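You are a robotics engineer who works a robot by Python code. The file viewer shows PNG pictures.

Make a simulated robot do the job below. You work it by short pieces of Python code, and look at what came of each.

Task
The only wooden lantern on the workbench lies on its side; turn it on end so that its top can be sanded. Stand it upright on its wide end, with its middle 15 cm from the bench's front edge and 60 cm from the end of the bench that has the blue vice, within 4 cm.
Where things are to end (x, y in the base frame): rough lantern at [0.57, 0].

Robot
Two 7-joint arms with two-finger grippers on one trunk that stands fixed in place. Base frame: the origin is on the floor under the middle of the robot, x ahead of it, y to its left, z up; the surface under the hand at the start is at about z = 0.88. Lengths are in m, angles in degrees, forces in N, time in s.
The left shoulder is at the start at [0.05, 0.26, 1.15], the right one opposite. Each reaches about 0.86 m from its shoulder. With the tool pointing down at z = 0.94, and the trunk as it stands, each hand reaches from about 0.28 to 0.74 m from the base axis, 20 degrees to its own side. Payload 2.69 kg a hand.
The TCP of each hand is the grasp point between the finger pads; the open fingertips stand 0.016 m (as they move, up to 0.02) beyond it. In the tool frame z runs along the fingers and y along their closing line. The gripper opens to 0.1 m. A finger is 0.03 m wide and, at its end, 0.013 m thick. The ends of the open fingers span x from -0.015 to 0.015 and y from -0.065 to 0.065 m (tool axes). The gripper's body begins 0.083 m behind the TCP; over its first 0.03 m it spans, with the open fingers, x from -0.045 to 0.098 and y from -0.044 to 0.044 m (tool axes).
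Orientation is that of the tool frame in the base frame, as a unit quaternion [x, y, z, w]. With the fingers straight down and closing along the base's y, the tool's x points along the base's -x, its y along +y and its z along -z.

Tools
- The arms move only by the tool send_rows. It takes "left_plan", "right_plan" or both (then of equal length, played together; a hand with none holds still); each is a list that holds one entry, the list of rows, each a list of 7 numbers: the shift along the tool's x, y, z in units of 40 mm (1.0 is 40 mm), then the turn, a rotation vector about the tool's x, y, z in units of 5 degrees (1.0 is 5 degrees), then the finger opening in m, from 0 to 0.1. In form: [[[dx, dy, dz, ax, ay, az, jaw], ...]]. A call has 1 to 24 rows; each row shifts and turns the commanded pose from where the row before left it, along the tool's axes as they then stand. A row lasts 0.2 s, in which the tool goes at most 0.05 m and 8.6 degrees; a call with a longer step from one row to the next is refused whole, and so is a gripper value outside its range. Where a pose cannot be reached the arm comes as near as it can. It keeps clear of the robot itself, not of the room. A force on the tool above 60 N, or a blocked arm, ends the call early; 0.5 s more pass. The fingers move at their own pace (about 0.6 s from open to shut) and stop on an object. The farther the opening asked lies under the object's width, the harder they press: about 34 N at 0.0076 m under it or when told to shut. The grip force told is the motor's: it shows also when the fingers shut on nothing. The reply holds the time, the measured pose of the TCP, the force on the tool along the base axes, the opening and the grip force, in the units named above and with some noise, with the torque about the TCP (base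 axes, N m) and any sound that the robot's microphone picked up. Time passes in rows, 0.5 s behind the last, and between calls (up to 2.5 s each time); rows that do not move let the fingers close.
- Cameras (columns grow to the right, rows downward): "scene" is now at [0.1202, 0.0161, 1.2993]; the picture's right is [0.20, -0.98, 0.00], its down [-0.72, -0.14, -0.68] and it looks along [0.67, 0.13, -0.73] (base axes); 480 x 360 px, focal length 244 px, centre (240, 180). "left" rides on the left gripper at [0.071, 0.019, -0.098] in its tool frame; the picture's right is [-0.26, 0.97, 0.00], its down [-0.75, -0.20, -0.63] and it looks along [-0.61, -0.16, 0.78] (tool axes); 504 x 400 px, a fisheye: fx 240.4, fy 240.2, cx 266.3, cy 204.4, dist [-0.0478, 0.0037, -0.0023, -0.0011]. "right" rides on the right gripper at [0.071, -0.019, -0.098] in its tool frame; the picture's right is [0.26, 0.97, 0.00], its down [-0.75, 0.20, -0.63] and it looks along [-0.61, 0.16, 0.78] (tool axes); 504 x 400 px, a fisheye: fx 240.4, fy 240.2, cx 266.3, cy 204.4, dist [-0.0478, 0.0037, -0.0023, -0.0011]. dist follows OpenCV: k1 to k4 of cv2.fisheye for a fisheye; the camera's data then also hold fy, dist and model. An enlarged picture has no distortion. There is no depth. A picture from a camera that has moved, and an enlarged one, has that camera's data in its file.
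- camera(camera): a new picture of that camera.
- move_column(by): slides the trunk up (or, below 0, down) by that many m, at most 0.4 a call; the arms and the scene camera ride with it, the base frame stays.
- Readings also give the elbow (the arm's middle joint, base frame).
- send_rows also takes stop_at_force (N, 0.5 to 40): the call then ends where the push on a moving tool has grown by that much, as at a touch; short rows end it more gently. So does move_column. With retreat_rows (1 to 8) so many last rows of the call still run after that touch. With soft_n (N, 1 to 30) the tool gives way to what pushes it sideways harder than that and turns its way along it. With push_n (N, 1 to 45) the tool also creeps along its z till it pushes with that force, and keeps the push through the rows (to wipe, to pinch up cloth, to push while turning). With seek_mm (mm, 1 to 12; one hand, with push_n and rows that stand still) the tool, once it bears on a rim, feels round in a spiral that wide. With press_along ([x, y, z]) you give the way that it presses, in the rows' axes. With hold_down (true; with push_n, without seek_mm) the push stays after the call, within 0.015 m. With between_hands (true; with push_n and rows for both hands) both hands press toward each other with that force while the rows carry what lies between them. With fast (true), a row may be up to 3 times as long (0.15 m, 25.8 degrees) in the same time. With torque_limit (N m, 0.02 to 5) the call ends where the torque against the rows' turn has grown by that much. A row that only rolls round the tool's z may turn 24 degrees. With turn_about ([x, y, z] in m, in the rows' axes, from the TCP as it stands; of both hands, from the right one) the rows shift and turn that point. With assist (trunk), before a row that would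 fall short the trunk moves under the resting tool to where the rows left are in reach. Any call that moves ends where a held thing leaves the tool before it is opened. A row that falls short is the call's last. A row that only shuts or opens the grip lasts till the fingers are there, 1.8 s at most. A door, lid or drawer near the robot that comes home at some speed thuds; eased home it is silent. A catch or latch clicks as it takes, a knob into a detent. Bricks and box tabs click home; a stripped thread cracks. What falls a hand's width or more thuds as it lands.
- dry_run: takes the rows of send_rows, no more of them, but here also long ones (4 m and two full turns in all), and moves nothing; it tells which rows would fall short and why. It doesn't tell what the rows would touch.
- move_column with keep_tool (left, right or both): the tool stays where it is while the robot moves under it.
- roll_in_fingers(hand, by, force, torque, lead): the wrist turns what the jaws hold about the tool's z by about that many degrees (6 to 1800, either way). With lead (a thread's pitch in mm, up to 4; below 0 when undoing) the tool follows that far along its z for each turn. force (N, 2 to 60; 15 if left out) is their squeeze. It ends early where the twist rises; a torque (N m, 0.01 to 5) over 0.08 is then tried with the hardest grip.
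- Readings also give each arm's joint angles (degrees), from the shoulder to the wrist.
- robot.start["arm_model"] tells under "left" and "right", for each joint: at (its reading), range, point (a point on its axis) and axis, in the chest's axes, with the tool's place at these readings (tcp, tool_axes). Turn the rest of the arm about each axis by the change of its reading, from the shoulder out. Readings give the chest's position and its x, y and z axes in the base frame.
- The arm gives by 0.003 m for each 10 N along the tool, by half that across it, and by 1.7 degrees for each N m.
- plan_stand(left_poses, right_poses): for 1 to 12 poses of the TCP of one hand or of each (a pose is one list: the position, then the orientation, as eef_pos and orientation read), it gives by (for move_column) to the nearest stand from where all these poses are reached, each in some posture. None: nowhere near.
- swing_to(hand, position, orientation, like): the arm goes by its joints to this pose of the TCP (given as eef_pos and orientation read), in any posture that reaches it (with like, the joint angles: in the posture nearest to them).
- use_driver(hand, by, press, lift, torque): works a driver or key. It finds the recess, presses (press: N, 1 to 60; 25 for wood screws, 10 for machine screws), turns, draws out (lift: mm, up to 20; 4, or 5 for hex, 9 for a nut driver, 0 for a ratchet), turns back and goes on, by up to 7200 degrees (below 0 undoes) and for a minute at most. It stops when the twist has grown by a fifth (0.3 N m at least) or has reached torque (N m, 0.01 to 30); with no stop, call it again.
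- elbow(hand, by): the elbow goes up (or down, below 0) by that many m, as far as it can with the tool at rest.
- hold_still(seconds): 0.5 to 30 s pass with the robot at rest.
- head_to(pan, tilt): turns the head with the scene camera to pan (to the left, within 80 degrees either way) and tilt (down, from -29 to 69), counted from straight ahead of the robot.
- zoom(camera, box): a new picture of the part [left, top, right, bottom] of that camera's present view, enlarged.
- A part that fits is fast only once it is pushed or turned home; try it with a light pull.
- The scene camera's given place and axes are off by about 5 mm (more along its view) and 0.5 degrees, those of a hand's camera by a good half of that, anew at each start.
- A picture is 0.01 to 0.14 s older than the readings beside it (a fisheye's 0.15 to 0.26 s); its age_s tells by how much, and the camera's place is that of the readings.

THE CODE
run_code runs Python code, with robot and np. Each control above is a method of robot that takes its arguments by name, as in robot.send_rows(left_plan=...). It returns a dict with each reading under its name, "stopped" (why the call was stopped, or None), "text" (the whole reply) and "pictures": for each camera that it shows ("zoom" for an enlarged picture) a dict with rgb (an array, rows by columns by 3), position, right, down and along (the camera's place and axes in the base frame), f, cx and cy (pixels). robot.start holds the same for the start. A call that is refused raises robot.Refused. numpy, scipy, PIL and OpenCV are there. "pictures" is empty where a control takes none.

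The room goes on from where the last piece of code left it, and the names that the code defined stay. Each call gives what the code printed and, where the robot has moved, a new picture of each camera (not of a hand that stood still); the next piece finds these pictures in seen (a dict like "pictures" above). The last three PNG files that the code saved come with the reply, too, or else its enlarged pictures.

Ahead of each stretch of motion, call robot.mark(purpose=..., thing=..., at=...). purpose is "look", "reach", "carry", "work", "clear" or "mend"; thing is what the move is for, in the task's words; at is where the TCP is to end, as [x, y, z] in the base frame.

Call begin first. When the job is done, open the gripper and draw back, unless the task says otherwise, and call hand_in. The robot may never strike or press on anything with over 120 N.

Request:
begin()

```text
The code runs in /workdir/runs/start0.
time_s: 0.0
left_eef_pos: [0.4905, 0.1557, 1.1303]
left_orientation: [-0.001, 1.0, -0.001, 0.0]
left_ft_force: [-0.1, -0.3, 0.4]
left_ft_torque: [-0.01, -0.03, -0.02]
left_finger_gap: 0.1
left_grip_force: 0.1
left_joint angles: [125.5, 30.0, -107.8, 89.9, -59.8, 91.6, -124.6]
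left_elbow: [0.2947, 0.4081, 1.3121]
right_eef_pos: [0.4031, -0.1877, 1.1491]
right_orientation: [0.002, 1.0, 0.001, 0.0]
right_ft_force: [-0.7, -0.5, -0.5]
right_ft_torque: [0.0, 0.02, -0.01]
right_finger_gap: 0.1002
right_grip_force: 0.0
right_joint angles: [116.8, 42.8, -86.1, 108.0, -63.8, 104.2, -110.7]
right_elbow: [0.2767, -0.4686, 1.2649]
trunk travel left (down, up): [-0.208, 0.115]
chest position: [0.0007, 0.0002, 1.1503]
chest axes: [[1.0, -0.0004, 0.0], [0.0004, 1.0, 0.0], [0.0, 0.0, 1.0]]
head pan, tilt: [11.4, 47.3]
at 0 s; pictures: scene, right, left
```

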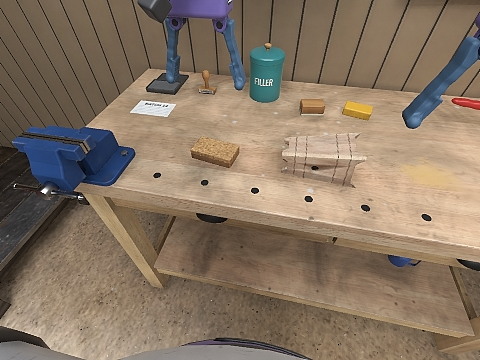

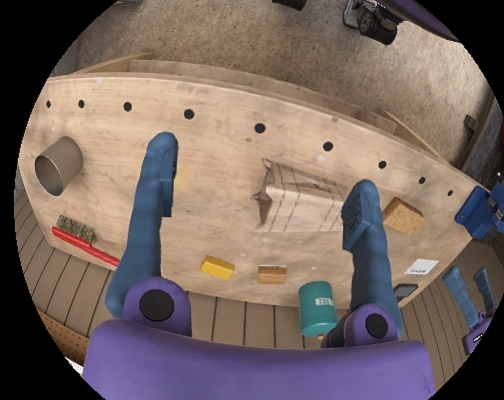

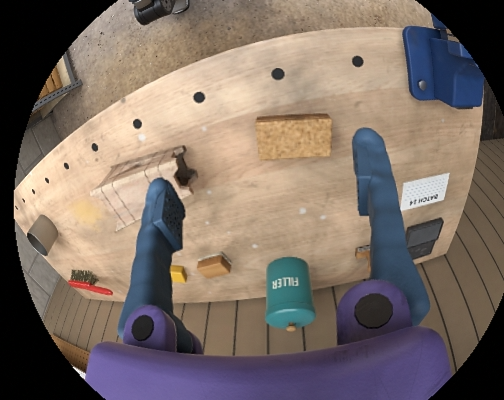

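```python
from PIL import Image
import cv2
print(robot.start.keys())
for k,v in robot.start['pictures'].items():
    print(k,{a:b for a,b in v.items() if a!='rgb'})
Z={}
Z['s']=robot.zoom(camera='scene',box=[264,115,384,205])['pictures']['zoom']
Z['r']=robot.zoom(camera='right',box=[235,135,375,255])['pictures']['zoom']
Z['l']=robot.zoom(camera='left',box=[75,125,215,245])['pictures']['zoom']
for k,v in Z.items():
    print(k,v['rgb'].shape,{a:b for a,b in v.items() if a!='rgb'})
print(robot.start['arm_model'])
```

```text
dict_keys(['stopped', 'text', 'time_s', 'left_eef_pos', 'left_orientation', 'left_ft_force', 'left_ft_torque', 'left_finger_gap', 'left_grip_force', 'left_joint angles', 'left_elbow', 'right_eef_pos', 'right_orientation', 'right_ft_force', 'right_ft_torque', 'right_finger_gap', 'right_grip_force', 'right_joint angles', 'right_elbow', 'trunk travel left (down, up)', 'chest position', 'chest axes', 'head pan, tilt', 'pictures', 'arm_model'])
scene {'position': array([0.1202, 0.0161, 1.2993]), 'right': array([ 0.1968, -0.9805,  0.    ]), 'down': array([-0.7203, -0.1445, -0.6785]), 'along': array([ 0.6652,  0.1335, -0.7346]), 'f': 243.9, 'cx': 240.0, 'cy': 180.0, 'age_s': 0.094}
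right {'position': array([ 0.3319, -0.2065,  1.2472]), 'right': array([-2.561e-01,  9.667e-01,  3.000e-04]), 'down': array([0.7511, 0.1988, 0.6295]), 'along': array([ 0.6085,  0.1614, -0.7769]), 'f': 240.4, 'cx': 266.3, 'cy': 204.4, 'fy': 240.2, 'dist': array([-0.0478,  0.0037, -0.0023, -0.0011]), 'model': 'fisheye', 'age_s': 0.209}
left {'position': array([0.4187, 0.1747, 1.2289]), 'right': array([ 2.592e-01,  9.658e-01, -2.000e-04]), 'down': array([ 0.7497, -0.2011,  0.6304]), 'along': array([ 0.6089, -0.1636, -0.7762]), 'f': 240.4, 'cx': 266.3, 'cy': 204.4, 'fy': 240.2, 'dist': array([-0.0478,  0.0037, -0.0023, -0.0011]), 'model': 'fisheye', 'age_s': 0.206}
s (360, 480, 3) {'position': array([0.1202, 0.0161, 1.2993]), 'right': array([ 0.1968, -0.9805,  0.    ]), 'down': array([-0.7203, -0.1445, -0.6785]), 'along': array([ 0.6652,  0.1335, -0.7346]), 'f': 975.6, 'cx': -96.0, 'cy': 260.0, 'age_s': 0.094}
r (504, 504, 3) {'position': array([ 0.3319, -0.2065,  1.2472]), 'right': array([-2.561e-01,  9.667e-01,  3.000e-04]), 'down': array([0.7511, 0.1988, 0.6295]), 'along': array([ 0.6085,  0.1614, -0.7769]), 'f': 780.6, 'cx': 105.6, 'cy': 287.8, 'age_s': 0.209}
l (504, 504, 3) {'position': array([0.4187, 0.1747, 1.2289]), 'right': array([ 2.592e-01,  9.658e-01, -2.000e-04]), 'down': array([ 0.7497, -0.2011,  0.6304]), 'along': array([ 0.6089, -0.1636, -0.7762]), 'f': 539.0, 'cx': 621.3, 'cy': 318.4, 'age_s': 0.206}
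{'left': {'at': [125.49, 30.01, -107.84, 89.85, -59.81, 91.61, -124.6], 'range': [[-66.0, 170.0], [-23.0, 147.0], [-147.0, 147.0], [2.0, 144.0], [-164.0, 164.0], [-115.0, 115.0], [-172.0, 172.0]], 'point': [[0.05, 0.1914, 0.0], [0.05, 0.26, 0.0], [0.1198, 0.3095, 0.0498], [0.294, 0.4085, 0.1665], [0.3662, 0.3343, 0.1794], [0.4896, 0.1552, 0.1855], [0.4896, 0.1552, 0.1305]], 'axis': [[0.0, -1.0, 0.0], [-0.5806, 0.0, 0.8142], [-0.7051, -0.5001, -0.5028], [0.4279, 0.2653, -0.864], [-0.5673, 0.823, -0.0282], [0.8234, 0.5675, -0.0001], [0.0, 0.0001, 1.0]], 'slides': [False, False, False, False, False, False, False], 'tcp': [0.4896, 0.1552, -0.0195], 'tool_axes': [[-1.0, 0.0004, 0.0], [0.0004, 1.0, -0.0001], [0.0, -0.0001, -1.0]]}, 'right': {'at': [116.81, 42.84, -86.08, 108.0, -63.78, 104.24, -110.68], 'range': [[-66.0, 170.0], [-23.0, 147.0], [-147.0, 147.0], [2.0, 144.0], [-164.0, 164.0], [-115.0, 115.0], [-172.0, 172.0]], 'point': [[0.05, -0.1914, 0.0], [0.05, -0.26, 0.0], [0.1148, -0.3273, 0.0327], [0.2775, -0.4698, 0.1165], [0.3287, -0.3854, 0.1503], [0.4037, -0.1883, 0.204], [0.4037, -0.1883, 0.149]], 'axis': [[0.0, -1.0, 0.0], [0.451, 0.0, -0.8925], [0.6544, -0.68, 0.3307], [-0.4914, -0.0501, 0.8695], [0.3444, 0.9058, 0.2468], [-0.9347, 0.3553, 0.0002], [0.0001, 0.0009, -1.0]], 'slides': [False, False, False, False, False, False, False], 'tcp': [0.4037, -0.1881, -0.001], 'tool_axes': [[-1.0, 0.0024, -0.0001], [0.0024, 1.0, 0.0009], [0.0001, 0.0009, -1.0]]}}
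at 0 s; pictures: 002_zoom.png, 003_zoom.png, 004_zoom.png
```

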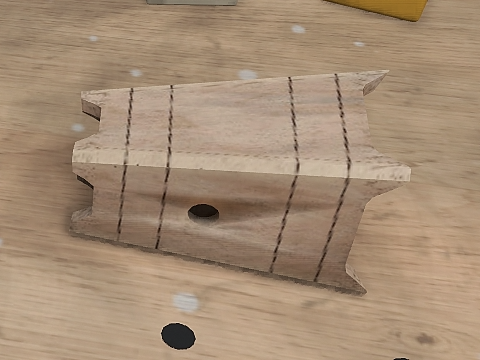

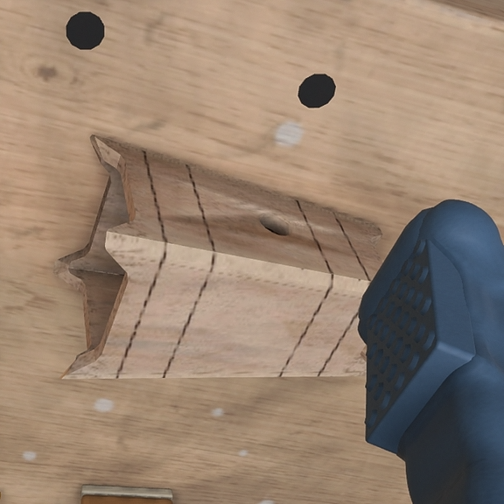

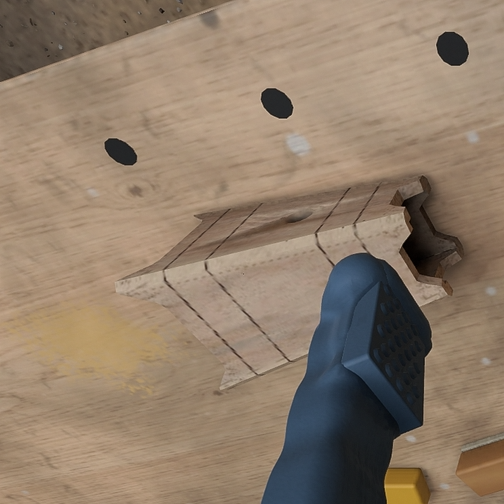

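```python
def ray(p,u,v):
    if p.get('model')=='fisheye':
        K=np.array([[p['f'],0,p['cx']],[0,p['fy'],p['cy']],[0,0,1.]])
        x,y=cv2.fisheye.undistortPoints(np.array([[[u,v]]],float),K,np.array(p['dist']))[0,0]
    else:
        x,y=(u-p['cx'])/p['f'],(v-p['cy'])/p['f']
    d=x*p['right']+y*p['down']+p['along']
    return np.array(p['position']),d/np.linalg.norm(d)
def tri(*obs):
    A=np.zeros((3,3));b=np.zeros(3);R=[ray(*o) for o in obs]
    for o,d in R:
        M=np.eye(3)-np.outer(d,d);A+=M;b+=M@o
    X=np.linalg.solve(A,b)
    return X.round(4),[round(float(np.linalg.norm(np.cross(X-o,d))),4) for o,d in R]
def onz(p,u,v,z):
    o,d=ray(p,u,v);return (o+d*(z-o[2])/d[2]).round(4)
def proj(p,X):
    d=np.atleast_2d(X)-p['position']
    c=np.stack([d@p['right'],d@p['down'],d@p['along']],1)
    if p.get('model')=='fisheye':
        K=np.array([[p['f'],0,p['cx']],[0,p['fy'],p['cy']],[0,0,1.]])
        return cv2.fisheye.projectPoints(c[None],np.zeros(3),np.zeros(3),K,np.array(p['dist']))[0][0]
    return np.stack([p['cx']+p['f']*c[:,0]/c[:,2],p['cy']+p['f']*c[:,1]/c[:,2]],1)
s,r,l=Z['s'],Z['r'],Z['l']
print('hole',tri((s,178,336),(r,317,90),(l,277,103)))
print('spot',tri((s,186,302),(r,289,133),(l,298,144)))
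print('wide top near',tri((s,410,174),(r,107,238),(l,118,287)))
print('wide top far',tri((s,388,71),(r,63,378),(l,221,390)))
print('wide bot near',tri((s,366,293),(r,93,136),(l,195,216)))
print('wide bot far',onz(r,57,263,0.885))
print('narrow top near',tri((s,74,152),(l,405,215)))
print('narrow top far',tri((s,82,93),(l,450,293)))
print('narrow bot near',tri((s,70,233),(l,424,177),(r,381,227)))
print('side hole',tri((s,203,212),(l,298,217),(r,275,224)))
Z['s1']=robot.zoom(camera='scene',box=[270,125,330,180])['pictures']['zoom']
Z['r1']=robot.zoom(camera='right',box=[235,148,315,238])['pictures']['zoom']
Z['l1']=robot.zoom(camera='left',box=[145,135,215,205])['pictures']['zoom']
```

```text
hole (array([ 0.4676, -0.0623,  0.8847]), [0.0027, 0.0007, 0.0022])
spot (array([ 0.4935, -0.0663,  0.8841]), [0.0028, 0.0009, 0.0022])
wide top near (array([ 0.5198, -0.1569,  0.974 ]), [0.0014, 0.0009, 0.0009])
wide top far (array([ 0.6059, -0.157 ,  0.9756]), [0.0018, 0.0013, 0.0013])
wide bot near (array([ 0.5181, -0.1645,  0.8883]), [0.0014, 0.0007, 0.0008])
wide bot far [ 0.6049 -0.1634  0.885 ]
narrow top near (array([0.5366, 0.0073, 0.943 ]), [0.004, 0.004])
narrow top far (array([0.5982, 0.0057, 0.9381]), [0.0026, 0.0026])
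narrow bot near (array([0.5331, 0.0035, 0.8874]), [0.0043, 0.0027, 0.0023])
side hole (array([ 0.5255, -0.0678,  0.9235]), [0.0023, 0.0014, 0.0013])
at 0 s; pictures: 005_zoom.png, 006_zoom.png, 007_zoom.png
```

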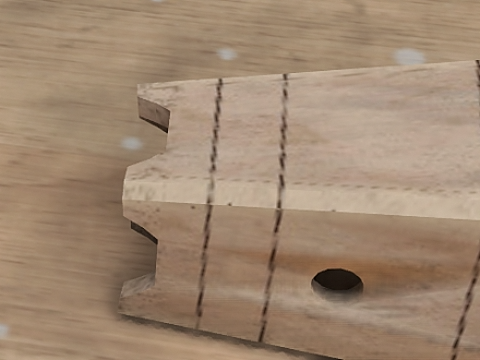

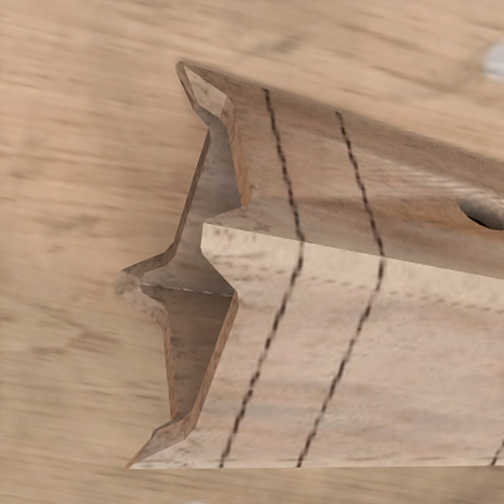

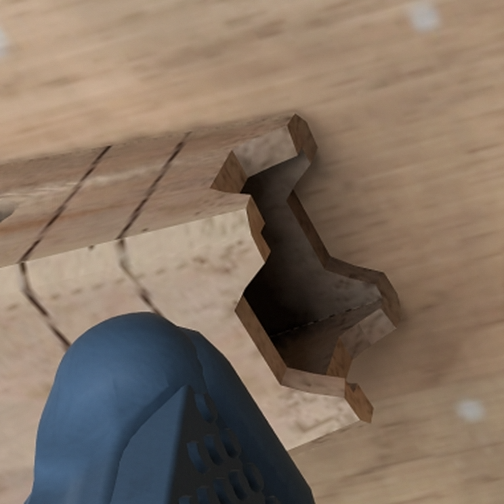

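```python
from scipy.spatial.transform import Rotation as R, Slerp
P=robot.start['pictures']
zb=0.884
print('front edge',[onz(P['scene'],*u,zb) for u in [(110,197),(250,221),(470,260)]])
print('left end',[onz(P['scene'],*u,zb) for u in [(148,69),(88,125)]], onz(P['left'],479,150,zb))
print('cork',[onz(P['left'],*u,zb+0.025) for u in [(258,121),(331,118),(330,155),(259,159)]])
def Rt(a,hand):
    a=np.radians(a)
    z=np.array([0,-np.sin(a),-np.cos(a)])
    y=np.array([1.,0,0]) if hand=='right' else np.array([-1.,0,0])
    return R.from_matrix(np.stack([np.cross(y,z),y,z],1))
AM=robot.start['arm_model'];chest=np.array(robot.start['chest position'])
def fk(hand,q):
    m=AM[hand];Rm=np.eye(3);t=np.zeros(3);pts=[]
    for i in range(7):
        p=np.array(m['point'][i]);ax=np.array(m['axis'][i]);ax/=np.linalg.norm(ax)
        pts.append(Rm@p+t+chest)
        Ri=R.from_rotvec(ax*np.radians(q[i]-m['at'][i])).as_matrix()
        t=t+Rm@(p-Ri@p);Rm=Rm@Ri
    return Rm@np.array(m['tcp'])+t+chest,R.from_matrix(Rm@np.array(m['tool_axes']).T),pts
from scipy.optimize import least_squares
def ik(hand,p,rot,q0):
    rg=np.array(AM[hand]['range'])
    def f(q):
        a,b,_=fk(hand,q)
        return np.r_[(a-p)*1000,(b*rot.inv()).as_rotvec()*200,(q-q0)*0.02]
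    s=least_squares(f,np.clip(q0,rg[:,0]+1,rg[:,1]-1),bounds=(rg[:,0],rg[:,1]))
    return s.x,np.linalg.norm(s.fun[:6])
for hand,aa in [('right',[15,25,35,45]),('left',[45,55,65])]:
    for a in aa:
        q=np.array(AM[hand]['at']);p0,r0,_=fk(hand,q)
        W=[(p0,r0),(np.array([0.565,-0.04,0.918]),Rt(a,hand)),(np.array([0.57,0,1.005]),Rt(a-95,hand))]
        for (pa,ra),(pb,rb) in zip(W[:-1],W[1:]):
            sl=Slerp([0,1],R.concatenate([ra,rb]))
            for t in np.linspace(0,1,9)[1:]:
                q,e=ik(hand,pa+(pb-pa)*t,sl(t),q)
            print(hand,a,q.round(0),round(e,2),fk(hand,q)[2][3].round(2))
        print(robot.plan_stand(**{hand+'_poses':[list(p)+list(r.as_quat()) for p,r in W[1:]]})['text'])
```

```text
front edge [array([0.3911, 0.3592, 0.884 ]), array([0.3904, 0.0499, 0.884 ]), array([ 0.3868, -0.3477,  0.884 ])]
left end [array([1.0163, 0.5712, 0.884 ]), array([0.6236, 0.571 , 0.884 ])] [0.6612 0.5992 0.884 ]
cork [array([0.5225, 0.1348, 0.909 ]), array([0.5413, 0.2363, 0.909 ]), array([0.601 , 0.2263, 0.909 ]), array([0.5817, 0.1195, 0.909 ])]
right 15 [  96.   -0. -109.   60.  -83.   90.  -32.] 0.0 [ 0.38 -0.24  1.18]
right 15 [ 61.  28. -62.  77. -46.  51. -73.] 0.0 [ 0.32 -0.4   1.01]
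by: -0.1
right 25 [  96.   -7. -112.   53.  -85.   97.  -33.] 0.0 [ 0.38 -0.2   1.17]
right 25 [ 68.  29. -67.  78. -54.  52. -64.] 0.0 [ 0.33 -0.4   1.04]
by: 0.0
right 35 [  94.  -14. -115.   44.  -89.  104.  -36.] 0.01 [ 0.37 -0.16  1.16]
right 35 [ 74.  28. -72.  79. -61.  55. -55.] 0.0 [ 0.34 -0.4   1.07]
by: -0.1
right 45 [  90.  -22. -120.   32.  -93.  110.  -41.] 0.02 [ 0.35 -0.12  1.14]
right 45 [ 79.  26. -76.  78. -67.  60. -47.] 0.0 [ 0.35 -0.39  1.1 ]
by: None
left 45 [  94.   17. -113.   74.  -38.   39.  -61.] 0.0 [0.37 0.34 1.17]
left 45 [  99.  -23. -115.   35.  -94.  115.  -43.] 26.75 [0.35 0.11 1.19]
by: None
left 55 [  88.   21. -107.   74.  -32.   37.  -72.] 0.0 [0.37 0.36 1.13]
left 55 [  96.  -23. -105.   29.  -98.  115.  -45.] 8.96 [0.35 0.11 1.18]
by: None
left 65 [  81.   23. -101.   73.  -24.   37.  -84.] 0.0 [0.36 0.37 1.1 ]
left 65 [ 107.  -23. -131.   33.  -62.  102.  -44.] 0.04 [0.34 0.12 1.22]
by: None
at 0 s; pictures: scene
```

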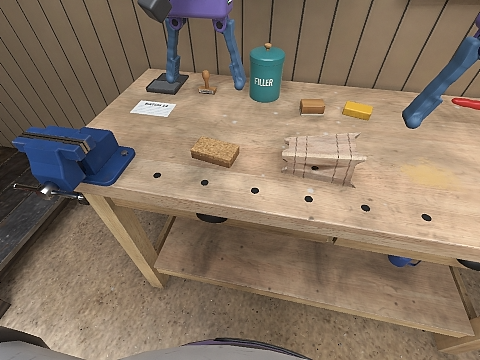

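```python
Z['f']=robot.zoom(camera='scene',box=[130,0,270,105])['pictures']['zoom']
Z['e']=robot.zoom(camera='scene',box=[200,160,360,260])['pictures']['zoom']
Z['f2']=robot.zoom(camera='scene',box=[380,30,480,135])['pictures']['zoom']
print([onz(Z['l'],*u,zb) for u in [(0,84),(230,6)]], onz(P['left'],350,28,zb), onz(P['right'],200,80,zb))
```

```text
[array([ 0.4135, -0.216 ,  0.884 ]), array([ 0.4145, -0.0514,  0.884 ])] [0.4129 0.2971 0.884 ] [ 0.4074 -0.2903  0.884 ]
at 0 s; pictures: 016_zoom.png, 017_zoom.png, 018_zoom.png
```

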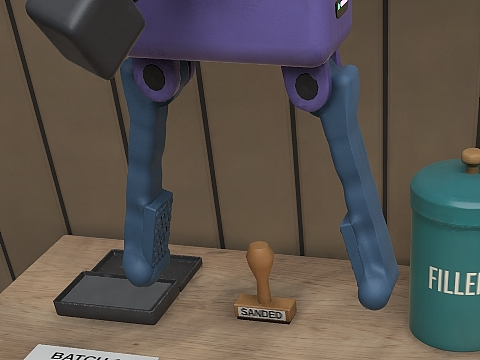

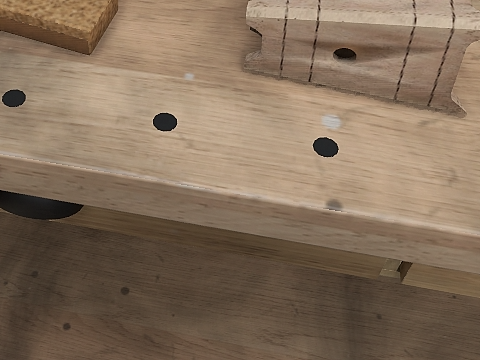

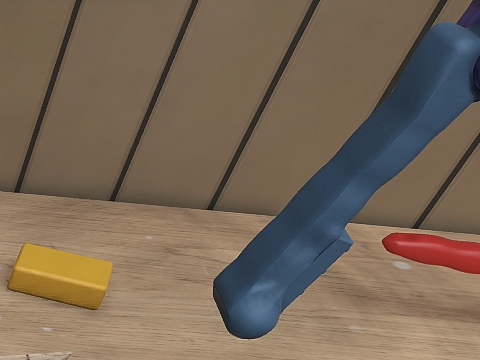

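```python
print('edge',[onz(Z['e'],*u,zb) for u in [(20,160),(240,196),(440,228)]])
def pose(res,hand='right'):
    return np.array(res[hand+'_eef_pos']),R.from_quat(res[hand+'_orientation'])
def rows_from(p,r,path,jaw):
    out=[]
    for i,(q,s) in enumerate(path):
        j=jaw[i] if hasattr(jaw,'__len__') else jaw
        out.append([float(x) for x in np.r_[r.inv().apply(q-p)/0.04,np.degrees((r.inv()*s).as_rotvec())/5,j]])
        p,r=q,s
    return out
def ease(n,k=0.25):
    t=(np.arange(n)+0.5)/n
    v=np.minimum(1,np.minimum(t,1-t)/k+0.15)
    return np.cumsum(v)/v.sum()
def bez(C,t):
    C=[np.array(c,float) for c in C]
    while len(C)>1: C=[a+(b-a)*t for a,b in zip(C[:-1],C[1:])]
    return C[0]
def slerp(a,b,t): return a*R.from_rotvec((a.inv()*b).as_rotvec()*t)
def box(x,y,z,n=7):
    return np.array(np.meshgrid(np.linspace(*x,n),np.linspace(*y,n),np.linspace(*z,n))).reshape(3,-1).T
HAND=np.vstack([box((-.015,.015),(-.066,.066),(-.083,.018)),box((-.045,.1),(-.048,.048),(-.14,-.083)),box((-.05,.05),(-.05,.05),(-.25,-.14))])
from scipy.spatial import cKDTree
pl,rl=pose(robot.start,'left');LT=cKDTree(rl.apply(HAND)+pl)
def clr(path): return [round(float(LT.query(r.apply(HAND)+p)[0].min()),3) for p,r in path]
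def lims(rows):
    a=np.array(rows);return np.linalg.norm(a[:,:3],axis=1).max()*.04,np.linalg.norm(a[:,3:6],axis=1).max()*5
p0,r0=pose(robot.start)
A=15
rg=R.from_euler('z',-1.3,degrees=True)*Rt(A,'right')
pg=np.array([0.565,-0.045,0.92]);pp=np.array([0.565,-0.055,0.995])
path1=[(bez([p0,pp+[0,-0.025,0.07],pp],t),slerp(r0,rg,t)) for t in ease(15)]
rows1=rows_from(p0,r0,path1,0.1)
print(clr(path1),lims(rows1))
rf=Rt(A-95,'right')
rest=[(pg,rg),(pg+[0,0,0.04],rg),(np.array([0.567,-0.03,1.02]),slerp(rg,rf,0.3)),(np.array([0.57,-0.015,1.04]),slerp(rg,rf,0.7)),(np.array([0.57,0,1.025]),rf),(np.array([0.57,0,1.0]),rf),(np.array([0.57,-0.12,1.04]),rf)]
print(clr(rest))
print(robot.dry_run(right_plan=[rows_from(p0,r0,path1+rest,0.1)])['text'])
```

```text
edge [array([0.416 , 0.1479, 0.884 ]), array([ 0.4159, -0.008 ,  0.884 ]), array([ 0.4165, -0.1392,  0.884 ])]
[0.213, 0.201, 0.183, 0.164, 0.139, 0.105, 0.078, 0.06, 0.047, 0.047, 0.041, 0.032, 0.022, 0.018, 0.02] (np.float64(0.02963095223014406), np.float64(7.483252761173609))
[0.024, 0.025, 0.044, 0.108, 0.103, 0.122, 0.199]
every row is in reach
at 0 s; pictures: scene
```

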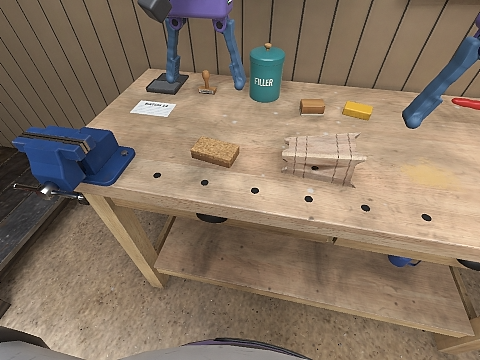

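```python
print('cup',onz(P['right'],66,156,zb),onz(P['right'],49,173,zb+0.09),'brush',onz(P['right'],118,262,zb))
A=12
rg=R.from_euler('z',-1.3,degrees=True)*Rt(A,'right')
pp=np.array([0.565,-0.058,0.995])
path1=[(bez([p0,pp+[0,-0.025,0.07],pp],t),slerp(r0,rg,t)) for t in ease(15)]
rows1=rows_from(p0,r0,path1,0.1)
print(clr(path1+[(pg,rg)]),lims(rows1))
d=robot.dry_run(right_plan=[rows1])['text'];print(d)
if 'every row' in d:
    robot.mark(purpose='reach',thing='wooden lantern',at=[0.565,-0.045,0.92])
    res=robot.send_rows(right_plan=[rows1]);print(res['text'])
```

```text
cup [ 0.5959 -0.6064  0.884 ] [ 0.5779 -0.5777  0.974 ] brush [ 0.9546 -0.5146  0.884 ]
[0.213, 0.201, 0.185, 0.166, 0.142, 0.109, 0.083, 0.066, 0.054, 0.053, 0.048, 0.04, 0.031, 0.025, 0.024, 0.036] (np.float64(0.029427012423420988), np.float64(7.455066472219371))
every row is in reach
time_s: 3.5
left_eef_pos: [0.4904, 0.1556, 1.1304]
left_orientation: [0.0, 1.0, -0.001, 0.0]
left_ft_force: [0.1, 0.9, 0.2]
left_ft_torque: [-0.01, 0.01, -0.01]
left_finger_gap: 0.1
left_grip_force: 0.0
left_joint angles: [125.5, 30.0, -107.8, 89.8, -59.8, 91.7, -124.6]
left_elbow: [0.2947, 0.4081, 1.3121]
right_eef_pos: [0.5657, -0.0581, 0.9945]
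right_orientation: [0.71, 0.696, -0.075, 0.074]
right_ft_force: [-0.7, 0.4, -0.1]
right_ft_torque: [0.0, 0.0, 0.0]
right_finger_gap: 0.1002
right_grip_force: 0.0
right_joint angles: [103.8, 4.8, -105.4, 63.7, -77.9, 94.0, -32.8]
right_elbow: [0.3725, -0.2688, 1.2223]
right joints allow a turn about the tool's z of: [220.0, -140.0]
trunk travel left (down, up): [-0.208, 0.115]
chest position: [0.0001, -0.0005, 1.1479]
chest axes: [[1.0, 0.0, 0.0001], [0.0, 1.0, 0.0], [-0.0001, 0.0, 1.0]]
head pan, tilt: [11.4, 47.3]
at 4 s; pictures: scene, right
```

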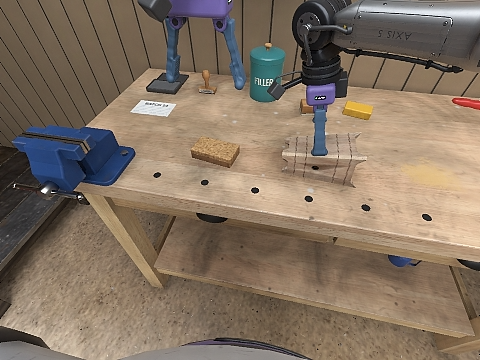

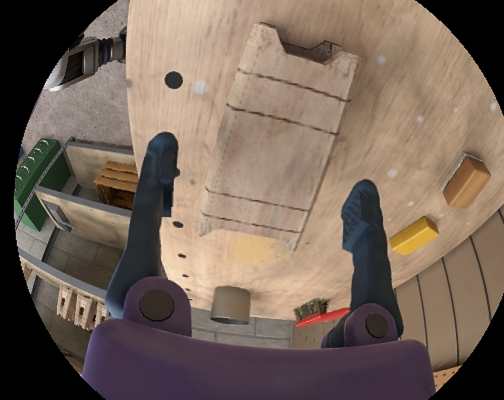

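```python
Z['a']=robot.zoom(camera='right',box=[235,5,375,115])['pictures']['zoom']
Z['b']=robot.zoom(camera='right',box=[185,165,325,275])['pictures']['zoom']
H=seen['right']
print(onz(H,254,23,0.943),onz(H,358,56,0.943),onz(H,197,234,0.974),onz(H,295,251,0.974))
```

```text
[0.5392 0.0145 0.943 ] [0.5985 0.0136 0.943 ] [ 0.5254 -0.1477  0.974 ] [ 0.6126 -0.1475  0.974 ]
at 4 s; pictures: 024_zoom.png, 025_zoom.png
```

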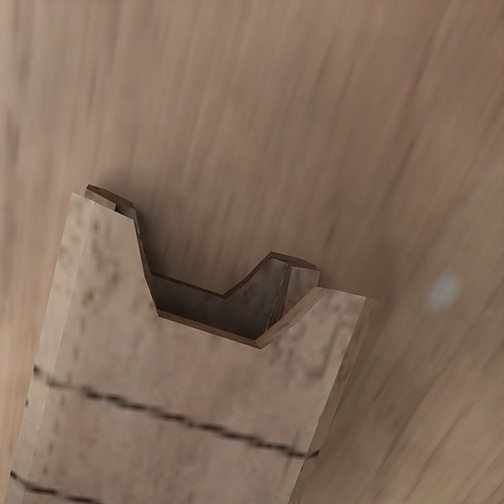

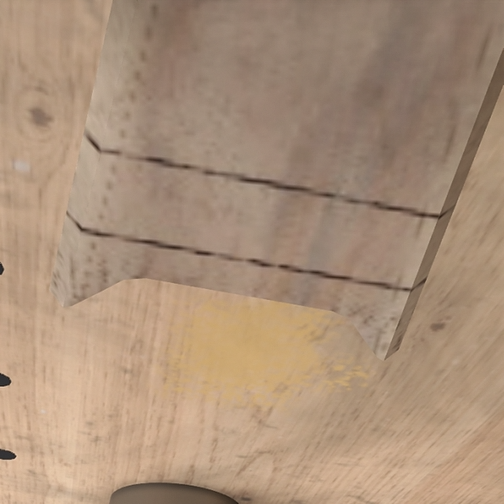

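```python
a,b=Z['a'],Z['b']
pts={'hole':[('s',s,178,336),('r',r,317,90),('l',l,277,103),('r',H,174,80)],
'spot':[('s',s,186,302),('r',r,289,133),('l',l,298,144),('r',H,201,87)],
'hole2':[('r',r,85,31),('l',l,121,152),('s',P['scene'],365,208.5)],
'hole3':[('r',P['right'],189,114),('r',H,178.5,224.5),('s',P['scene'],427,217.5),('l',P['left'],94.5,147.5)],
'hole0':[('s',Z['e'],165,122),('l',l,452,49),('r',P['right'],382.5,164.5)],
'spot2':[('s',Z['s1'],408,56),('r',a,444,291)],
'wtn':[('s',s,410,168),('r',r,106,244),('l',l,117,293),('r',b,65,306)],
'wtf':[('s',s,388,71),('r',r,63,378),('l',l,221,390),('r',b,385,359)],
'wbn':[('s',s,366,293),('r',r,93,136),('l',l,195,216)],
'ntn':[('s',Z['s1'],126,168),('r',a,85,196),('l',Z['l1'],247,210)],
'ntf':[('s',Z['s1'],138,85),('r',a,365,297),('l',Z['l1'],359,419)],
'l1n':[('s',s,298,160),('r',r,213,262),('l',l,207,270),('r',b,99,151)],
'l1f':[('s',s,289,77),('r',r,164,377),('l',l,290,361),('r',b,442,216)],
'l2n':[('s',s,349,163),('r',r,165,254),('l',l,165,280),('r',b,81,230)],
'l2f':[('s',s,336,74),('r',r,118,377),('l',l,255,375),('r',b,412,290)]}
names=list(pts)
def adj(p,e):
    M=np.stack([p['right'],p['down'],p['along']],1)
    M2=M@R.from_rotvec(e[3:]).as_matrix()
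    q=dict(p);q['position']=p['position']+M@e[:3];q['right'],q['down'],q['along']=M2.T
    return q
sig={'s':np.r_[.004,.004,.007,[np.radians(.4)]*3],'r':np.r_[.002,.002,.004,[np.radians(.35)]*3],'l':np.r_[.002,.002,.004,[np.radians(.35)]*3]}
def F(x):
    E={'s':x[:6],'r':x[6:12],'l':x[12:18]};out=[E[k]/sig[k] for k in E]
    for i,n in enumerate(names):
        X=x[18+3*i:21+3*i]
        for c,p,u,v in pts[n]:
            o,d=ray(adj(p,E[c]),u,v);out.append(np.cross(X-o,d)/0.0008)
    return np.concatenate(out)
x0=np.r_[np.zeros(18),np.concatenate([tri(*[o[1:] for o in pts[n]])[0] for n in names])]
so=least_squares(F,x0,loss='soft_l1',x_scale=0.001)
E={'s':so.x[:6],'r':so.x[6:12],'l':so.x[12:18]}
print(so.cost,{k:v.round(4) for k,v in E.items()})
for i,n in enumerate(names): print(n,tri(*[(adj(p,E[c]),u,v) for c,p,u,v in pts[n]]))
```

```text
293.0919058157545 {'s': array([-0.0004,  0.0025,  0.0022,  0.004 , -0.0031, -0.0071]), 'r': array([-0.0025,  0.0019,  0.0071, -0.0022,  0.0008, -0.0007]), 'l': array([-0.0009,  0.0023,  0.0136,  0.0009, -0.0086,  0.0009])}
hole (array([ 0.474 , -0.0628,  0.8807]), [0.0, 0.0002, 0.0002, 0.0004])
spot (array([ 0.4998, -0.0668,  0.8804]), [0.0001, 0.0005, 0.0004, 0.0007])
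hole2 (array([ 0.4738, -0.1807,  0.8806]), [0.0008, 0.0008, 0.0012])
hole3 (array([ 0.4801, -0.2922,  0.8551]), [0.0135, 0.0262, 0.0225, 0.0578])
hole0 (array([0.4739, 0.0549, 0.8805]), [0.0002, 0.0006, 0.0005])
spot2 (array([ 0.5819, -0.0302,  0.9843]), [0.0464, 0.0464])
wtn (array([ 0.5276, -0.1566,  0.9728]), [0.0002, 0.0003, 0.0005, 0.0002])
wtf (array([ 0.6104, -0.1563,  0.973 ]), [0.0006, 0.0005, 0.0004, 0.0004])
wbn (array([ 0.5237, -0.1645,  0.8855]), [0.0007, 0.0007, 0.0003])
ntn (array([0.5399, 0.0089, 0.9463]), [0.0031, 0.0017, 0.0045])
ntf (array([0.597 , 0.0072, 0.9422]), [0.0005, 0.0006, 0.0001])
l1n (array([ 0.5318, -0.1056,  0.9641]), [0.0009, 0.001, 0.0004, 0.0002])
l1f (array([ 0.6063, -0.1053,  0.9638]), [0.0003, 0.0002, 0.0001, 0.0002])
l2n (array([ 0.5297, -0.1291,  0.9684]), [0.0008, 0.0007, 0.0002, 0.0])
l2f (array([ 0.6076, -0.1294,  0.9688]), [0.0004, 0.0003, 0.0006, 0.0005])
at 4 s; pictures: none, as the robot has not moved
```

```python
names=[n for n in pts if n not in('hole3','spot2','ntn')]
x0=np.r_[np.zeros(18),np.concatenate([tri(*[o[1:] for o in pts[n]])[0] for n in names])]
so=least_squares(F,x0,loss='soft_l1',x_scale=0.001)
E={'s':so.x[:6],'r':so.x[6:12],'l':so.x[12:18]}
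print(so.cost,{k:v.round(4) for k,v in E.items()})
for i,n in enumerate(names): print(n,tri(*[(adj(p,E[c]),u,v) for c,p,u,v in pts[n]]))
aa=adj(a,E['r'])
print(onz(aa,85,196,0.945),onz(aa,365,297,0.945),onz(aa,71,193,0.941),onz(aa,377,300,0.941))
```

```text
9.516833970553332 {'s': array([-0.0033,  0.0025, -0.0046,  0.0034, -0.0037, -0.0058]), 'r': array([-0.0014,  0.0013,  0.003 , -0.0036, -0.0017,  0.0008]), 'l': array([-0.0005,  0.0009,  0.0064, -0.0042,  0.0021,  0.0024])}
hole (array([ 0.4731, -0.0613,  0.8795]), [0.0004, 0.0001, 0.0002, 0.0003])
spot (array([ 0.4994, -0.0654,  0.8791]), [0.0004, 0.0002, 0.0004, 0.0003])
hole2 (array([ 0.4734, -0.1809,  0.8785]), [0.0005, 0.0005, 0.0007])
hole0 (array([0.4731, 0.0577, 0.8794]), [0.0001, 0.0001, 0.0001])
wtn (array([ 0.5271, -0.1565,  0.973 ]), [0.0002, 0.0004, 0.0004, 0.0002])
wtf (array([ 0.6113, -0.1564,  0.9731]), [0.0005, 0.0003, 0.0004, 0.0003])
wbn (array([ 0.5241, -0.1645,  0.8836]), [0.0006, 0.0006, 0.0001])
ntf (array([0.5978, 0.0096, 0.9421]), [0.0002, 0.0002, 0.0002])
l1n (array([ 0.5314, -0.1049,  0.9641]), [0.0012, 0.001, 0.0005, 0.0002])
l1f (array([ 0.6073, -0.1048,  0.9637]), [0.0002, 0.0001, 0.0001, 0.0003])
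l2n (array([ 0.5292, -0.1287,  0.9685]), [0.001, 0.0007, 0.0004, 0.0001])
l2f (array([ 0.6085, -0.1292,  0.9687]), [0.0003, 0.0003, 0.0006, 0.0005])
[0.5413 0.0109 0.945 ] [0.5969 0.0099 0.945 ] [0.5385 0.0101 0.941 ] [0.601  0.0095 0.941 ]
at 4 s; pictures: none, as the robot has not moved
```

```python
p,rr=pp,rg
rg=Rt(A,'right');pg=np.array([0.569,-0.043,0.917])
path=[(bez([p,pg+[0,0,0.04],pg],t),slerp(rr,rg,min(1,t*1.6))) for t in ease(6)]
robot.mark(purpose='reach',thing='wooden lantern',at=list(pg))
res=robot.send_rows(right_plan=[rows_from(p,rr,path,0.1)])
print(res['stopped'],res['right_eef_pos'],res['right_ft_force'])
if res['stopped'] is None and np.linalg.norm(res['right_ft_force'])<4:
    res=robot.send_rows(right_plan=[[[0,0,0,0,0,0,0.055]]]);print(res['text'])
```

```text
None [0.5679, -0.045, 0.9158] [0.4, 0.3, 0.5]
time_s: 5.8
left_eef_pos: [0.4905, 0.1557, 1.1303]
left_orientation: [-0.001, 1.0, -0.001, 0.0]
left_ft_force: [0.3, 0.7, -0.3]
left_mean force: [-0.18, -0.15, -0.03]
left_ft_torque: [-0.02, -0.01, 0.02]
left_finger_gap: 0.1
left_grip_force: 0.2
left_joint angles: [125.4, 30.0, -107.8, 89.9, -59.8, 91.6, -124.6]
left_elbow: [0.2943, 0.4084, 1.3179]
right_eef_pos: [0.568, -0.045, 0.9159]
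right_orientation: [0.702, 0.704, -0.075, 0.075]
right_ft_force: [0.3, -0.4, -0.1]
right_mean force: [0.35, -0.49, 0.34]
right_ft_torque: [0.01, -0.07, 0.05]
right_finger_gap: 0.0839
right_grip_force: 34.1
right_joint angles: [96.9, 1.3, -109.5, 60.4, -80.8, 87.1, -33.2]
right_elbow: [0.3783, -0.2474, 1.183]
right joints allow a turn about the tool's z of: [210.0, -140.0]
trunk travel left (down, up): [-0.208, 0.115]
chest position: [0.0001, -0.0001, 1.1499]
chest axes: [[1.0, 0.0, 0.0], [0.0, 1.0, 0.0], [0.0, 0.0, 1.0]]
head pan, tilt: [11.4, 47.3]
at 6 s; pictures: scene, right
```

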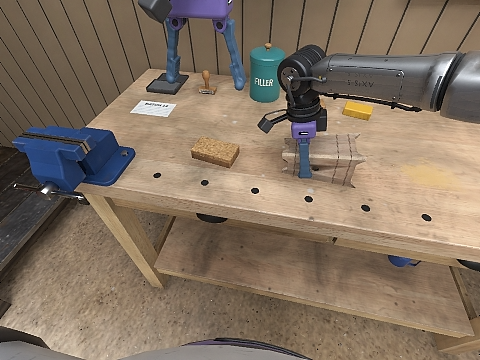

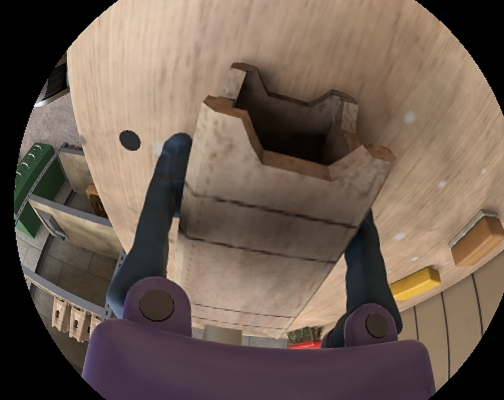

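```python
G0=seen['right']
Z['g1']=robot.zoom(camera='scene',box=[264,115,384,205])['pictures']['zoom']
Z['g2']=robot.zoom(camera='right',box=[125,120,245,250])['pictures']['zoom']
Z['g3']=robot.zoom(camera='left',box=[125,125,225,225])['pictures']['zoom']
```

```text
at 6 s; pictures: 029_zoom.png, 030_zoom.png, 031_zoom.png
```

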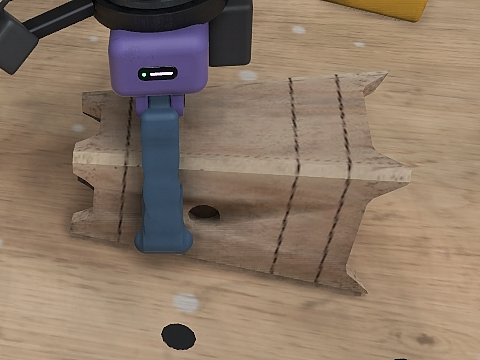

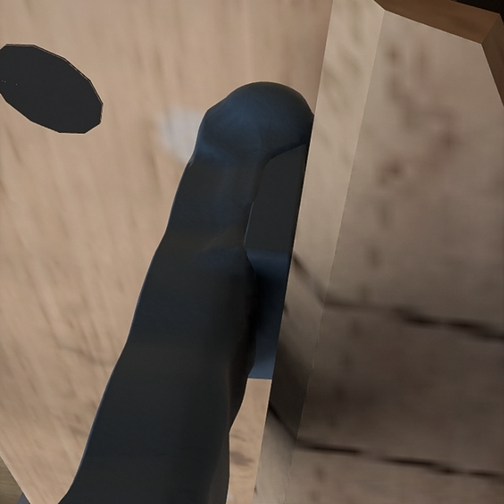

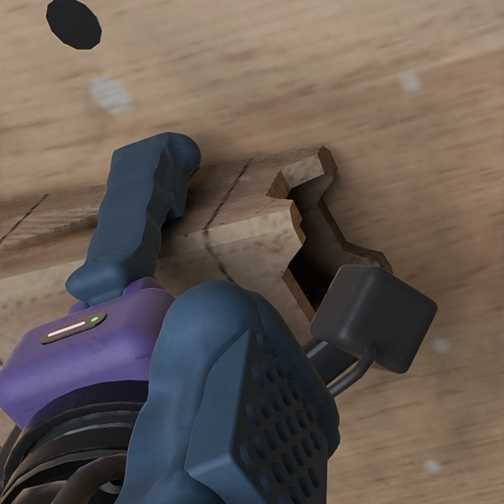

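```python
pG,rG=pose(res)
# lantern corners in tool frame
LW=np.array([[.524,-.1645,.8795],[.614,-.1645,.8795],[.527,-.1565,.973],[.611,-.1565,.973],[.54,.004,.8795],[.598,.004,.8795],[.541,.0098,.942],[.598,.0098,.942]])
LTool=rG.inv().apply(LW-pG)
pe=np.array([0.569,0.0,1.02])
def carry(t):
    ang=95.3*np.clip((t-0.06)/0.94,0,1)
    return bez([pG,pG+[0,0,0.11],pe+[0,-0.015,0.04],pe],t),R.from_euler('x',ang,degrees=True)*rG
pa=[carry(t*0.22) for t in ease(5)]
print([round(float((q.apply(LTool)+p)[:,2].min()-.8795),3) for p,q in [carry(t) for t in np.linspace(0,1,15)]],clr(pa))
rows=rows_from(pG,rG,pa,0.055);print(lims(rows))
robot.mark(purpose='carry',thing='wooden lantern',at=[0.569,0,0.996])
res=robot.send_rows(right_plan=[rows])
def show(res): print(res['stopped'],*[l_ for l_ in res['text'].split('\n') if not l_.startswith(('left','chest','head','trunk'))],sep='\n')
show(res)
```

```text
[0.0, 0.02, 0.025, 0.029, 0.032, 0.034, 0.035, 0.035, 0.034, 0.034, 0.033, 0.031, 0.029, 0.027, 0.024] [0.036, 0.044, 0.036, 0.037, 0.043]
(np.float64(0.016339808428730337), np.float64(5.440062272963155))
None
time_s: 7.3
right_eef_pos: [0.5699, -0.0387, 0.9796]
right_orientation: [0.706, 0.707, 0.026, -0.024]
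right_ft_force: [0.4, 0.8, -2.8]
right_ft_torque: [0.04, 0.04, -0.03]
right_finger_gap: 0.0839
right_grip_force: 33.8
right_joint angles: [100.0, 11.7, -100.6, 68.8, -75.6, 82.1, -34.6]
right_elbow: [0.374, -0.3088, 1.2043]
right joints allow a turn about the tool's z of: [220.0, -130.0]
at 7 s; pictures: scene, right
```

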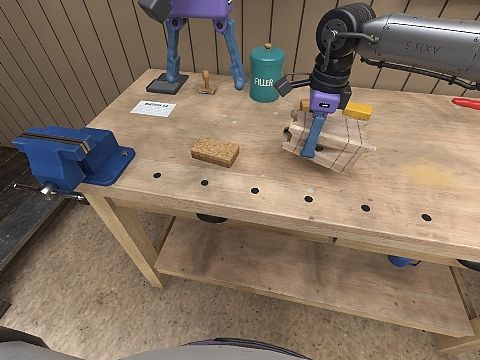

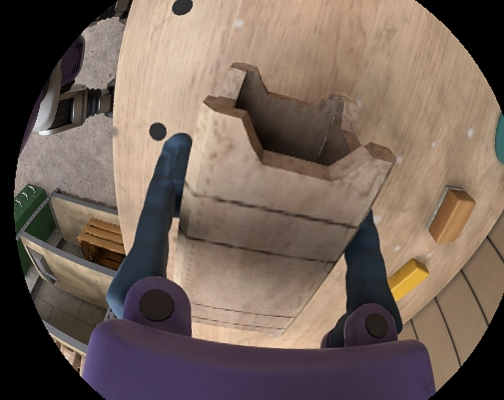

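```python
pb=[carry(0.22+t*0.78) for t in ease(14)]
rows=rows_from(*pa[-1],pb,0.055);print(lims(rows),clr(pb))
d=robot.dry_run(right_plan=[rows])['text'];print(d)
if 'every row' in d:
    res=robot.send_rows(right_plan=[rows]);show(res)
    Z['u']=robot.zoom(camera='scene',box=[215,85,355,190])['pictures']['zoom']
    Z['ul']=robot.zoom(camera='left',box=[110,130,240,260])['pictures']['zoom']
```

```text
(np.float64(0.011449862177682664), np.float64(6.89353753212688)) [0.046, 0.05, 0.055, 0.065, 0.075, 0.087, 0.098, 0.109, 0.109, 0.105, 0.104, 0.104, 0.105, 0.106]
every row is in reach
None
time_s: 10.4
right_eef_pos: [0.5711, 0.0009, 1.0216]
right_orientation: [0.529, 0.529, 0.471, -0.468]
right_ft_force: [0.3, 0.1, -2.0]
right_ft_torque: [0.02, 0.03, 0.04]
right_finger_gap: 0.0839
right_grip_force: 34.0
right_joint angles: [62.1, 28.2, -62.4, 77.3, -41.7, 50.1, -75.4]
right_elbow: [0.325, -0.3996, 1.0168]
right joints allow a turn about the tool's z of: [300.0, -110.0]
at 10 s; pictures: scene, right, 036_zoom.png, 037_zoom.png
```

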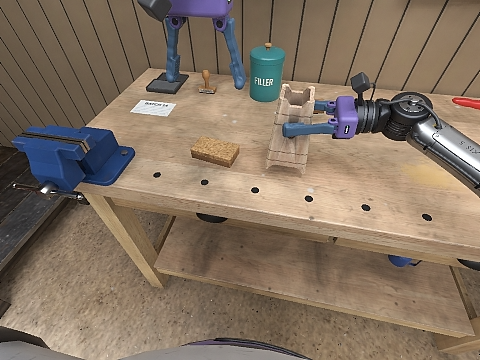

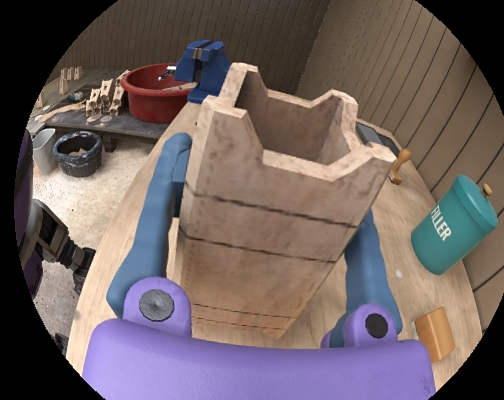

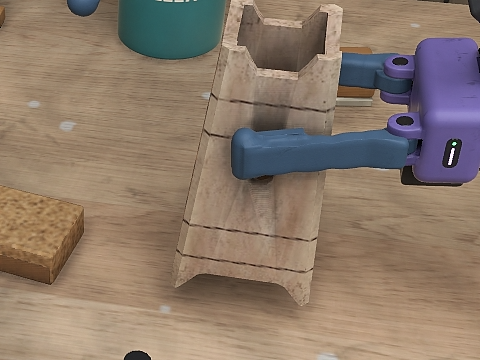

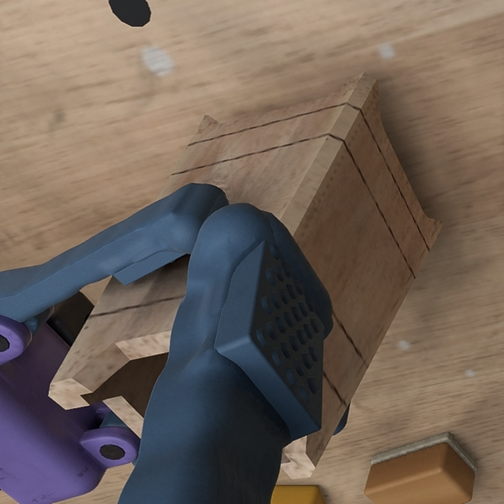

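```python
p,rr=pose(res)
W=rr.apply(LTool)+p;print(W.round(4))
u,ul=adj(Z['u'],E['s']),adj(Z['ul'],E['l'])
f1=tri((u,174,287),(ul,363,72));f2=tri((u,301,306),(ul,206,115));print(f1,f2)
print(proj(u,W).round(0),proj(ul,W).round(0))
if abs(f1[0][2]-f2[0][2])<0.004:
    path=[(np.array([0.5705,0.0005,z]),rr) for z in [1.016,1.010,1.005,1.001,0.999,0.9975,0.996,0.9945,0.993,0.9915,0.990]]
    res=robot.send_rows(right_plan=[rows_from(p,rr,path,0.055)],stop_at_force=3);show(res)
```

```text
[[ 0.5273  0.0484  0.906 ]
 [ 0.6173  0.0482  0.906 ]
 [ 0.53   -0.0454  0.9052]
 [ 0.614  -0.0457  0.9053]
 [ 0.5432  0.0326  1.0738]
 [ 0.6012  0.0325  1.0738]
 [ 0.544  -0.0301  1.0737]
 [ 0.601  -0.0303  1.0737]]
(array([0.5233, 0.0415, 0.9034]), [0.0006, 0.0006]) (array([ 0.5238, -0.0431,  0.9022]), [0.0003, 0.0003])
[[166. 278.]
 [183. 197.]
 [306. 296.]
 [310. 217.]
 [221.  39.]
 [231.  -9.]
 [339.  50.]
 [340.   1.]] [[380.  77.]
 [451. 231.]
 [207. 130.]
 [294. 262.]
 [233. 364.]
 [325. 477.]
 [ 58. 402.]
 [169. 504.]]
stopped in row 8 (right hand): the force on the tool changed by as much as was asked; the commanded pose now lies on the row's line, as far along as the tool got
time_s: 12.6
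right_eef_pos: [0.5699, 0.0002, 0.9971]
right_orientation: [0.529, 0.528, 0.471, -0.467]
right_ft_force: [0.4, -0.7, -0.8]
right_ft_torque: [0.02, 0.04, -0.05]
right_finger_gap: 0.0839
right_grip_force: 34.0
right_joint angles: [59.8, 27.5, -62.1, 75.8, -41.9, 50.6, -78.2]
right_elbow: [0.3166, -0.3968, 1.0063]
right joints allow a turn about the tool's z of: [300.0, -100.0]
stopped in row 8 (right hand): the force on the tool changed by as much as was asked; the commanded pose now lies on the row's line, as far along as the tool got
at 13 s; pictures: scene, right
```

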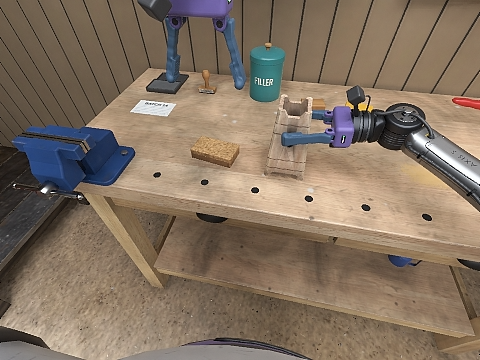

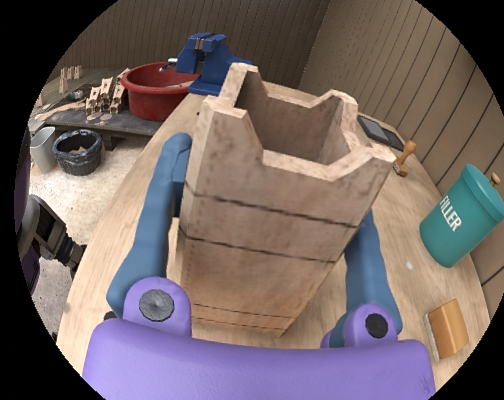

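```python
p,rr=pose(res)
pend=np.array([0.568,-0.15,1.08])
robot.mark(purpose='clear',thing='wooden lantern',at=list(pend))
path=[(p,rr)]+[(bez([p,p+[0,-0.085,0.02],pend],t),rr) for t in ease(8,0.35)]
res=robot.send_rows(right_plan=[rows_from(p,rr,path,0.1)]);show(res)
Z['v']=robot.zoom(camera='scene',box=[215,85,355,190])['pictures']['zoom']
Z['vl']=robot.zoom(camera='left',box=[110,120,240,250])['pictures']['zoom']
```

```text
None
time_s: 15.2
right_eef_pos: [0.5683, -0.1498, 1.0819]
right_orientation: [0.53, 0.53, 0.47, -0.467]
right_ft_force: [-0.1, 0.2, 0.2]
right_ft_torque: [0.02, 0.0, 0.01]
right_finger_gap: 0.1
right_grip_force: 0.0
right_joint angles: [63.4, 43.9, -54.0, 78.7, -35.6, 65.7, -73.7]
right_elbow: [0.2808, -0.4763, 1.0475]
right joints allow a turn about the tool's z of: [290.0, -110.0]
at 15 s; pictures: scene, right, 042_zoom.png, 043_zoom.png
```

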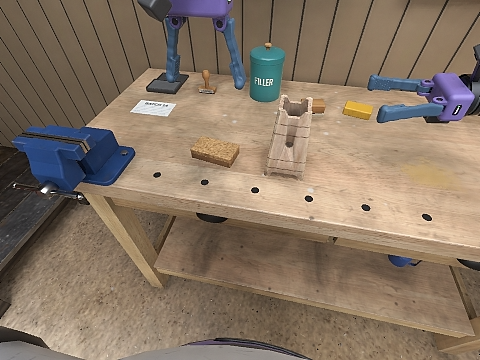

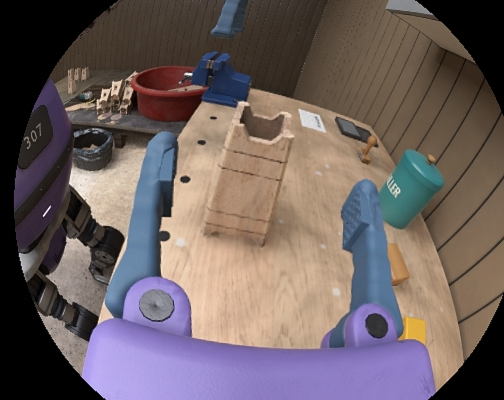

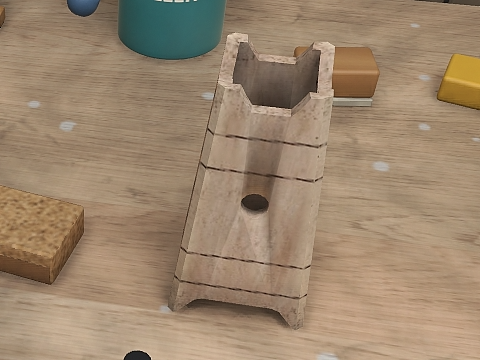

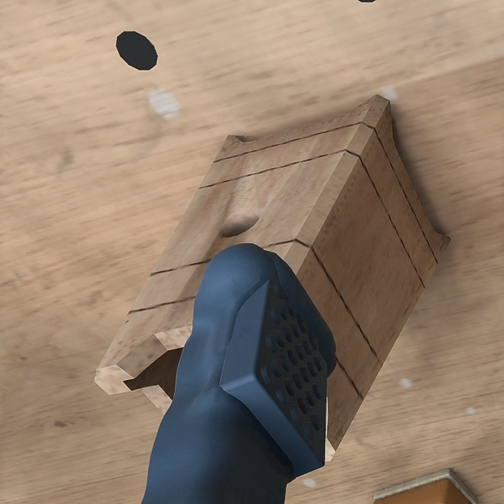

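```python
v,vl,h=adj(Z['v'],E['s']),adj(Z['vl'],E['l']),adj(seen['right'],E['r'])
ft=np.array([onz(v,172,311,.8795),onz(v,299,328,.8795),onz(vl,450,240,.8795),onz(h,264,246,.8795)])
print(ft,ft.mean(0))
```

```text
[[ 0.5232  0.0415  0.8795]
 [ 0.525  -0.0458  0.8795]
 [ 0.6128  0.0445  0.8795]
 [ 0.6143 -0.0427  0.8795]] [ 5.68825e-01 -6.25000e-04  8.79500e-01]
at 15 s; pictures: none, as the robot has not moved
```

Request:
hand_in()

```text
Handed in.
```

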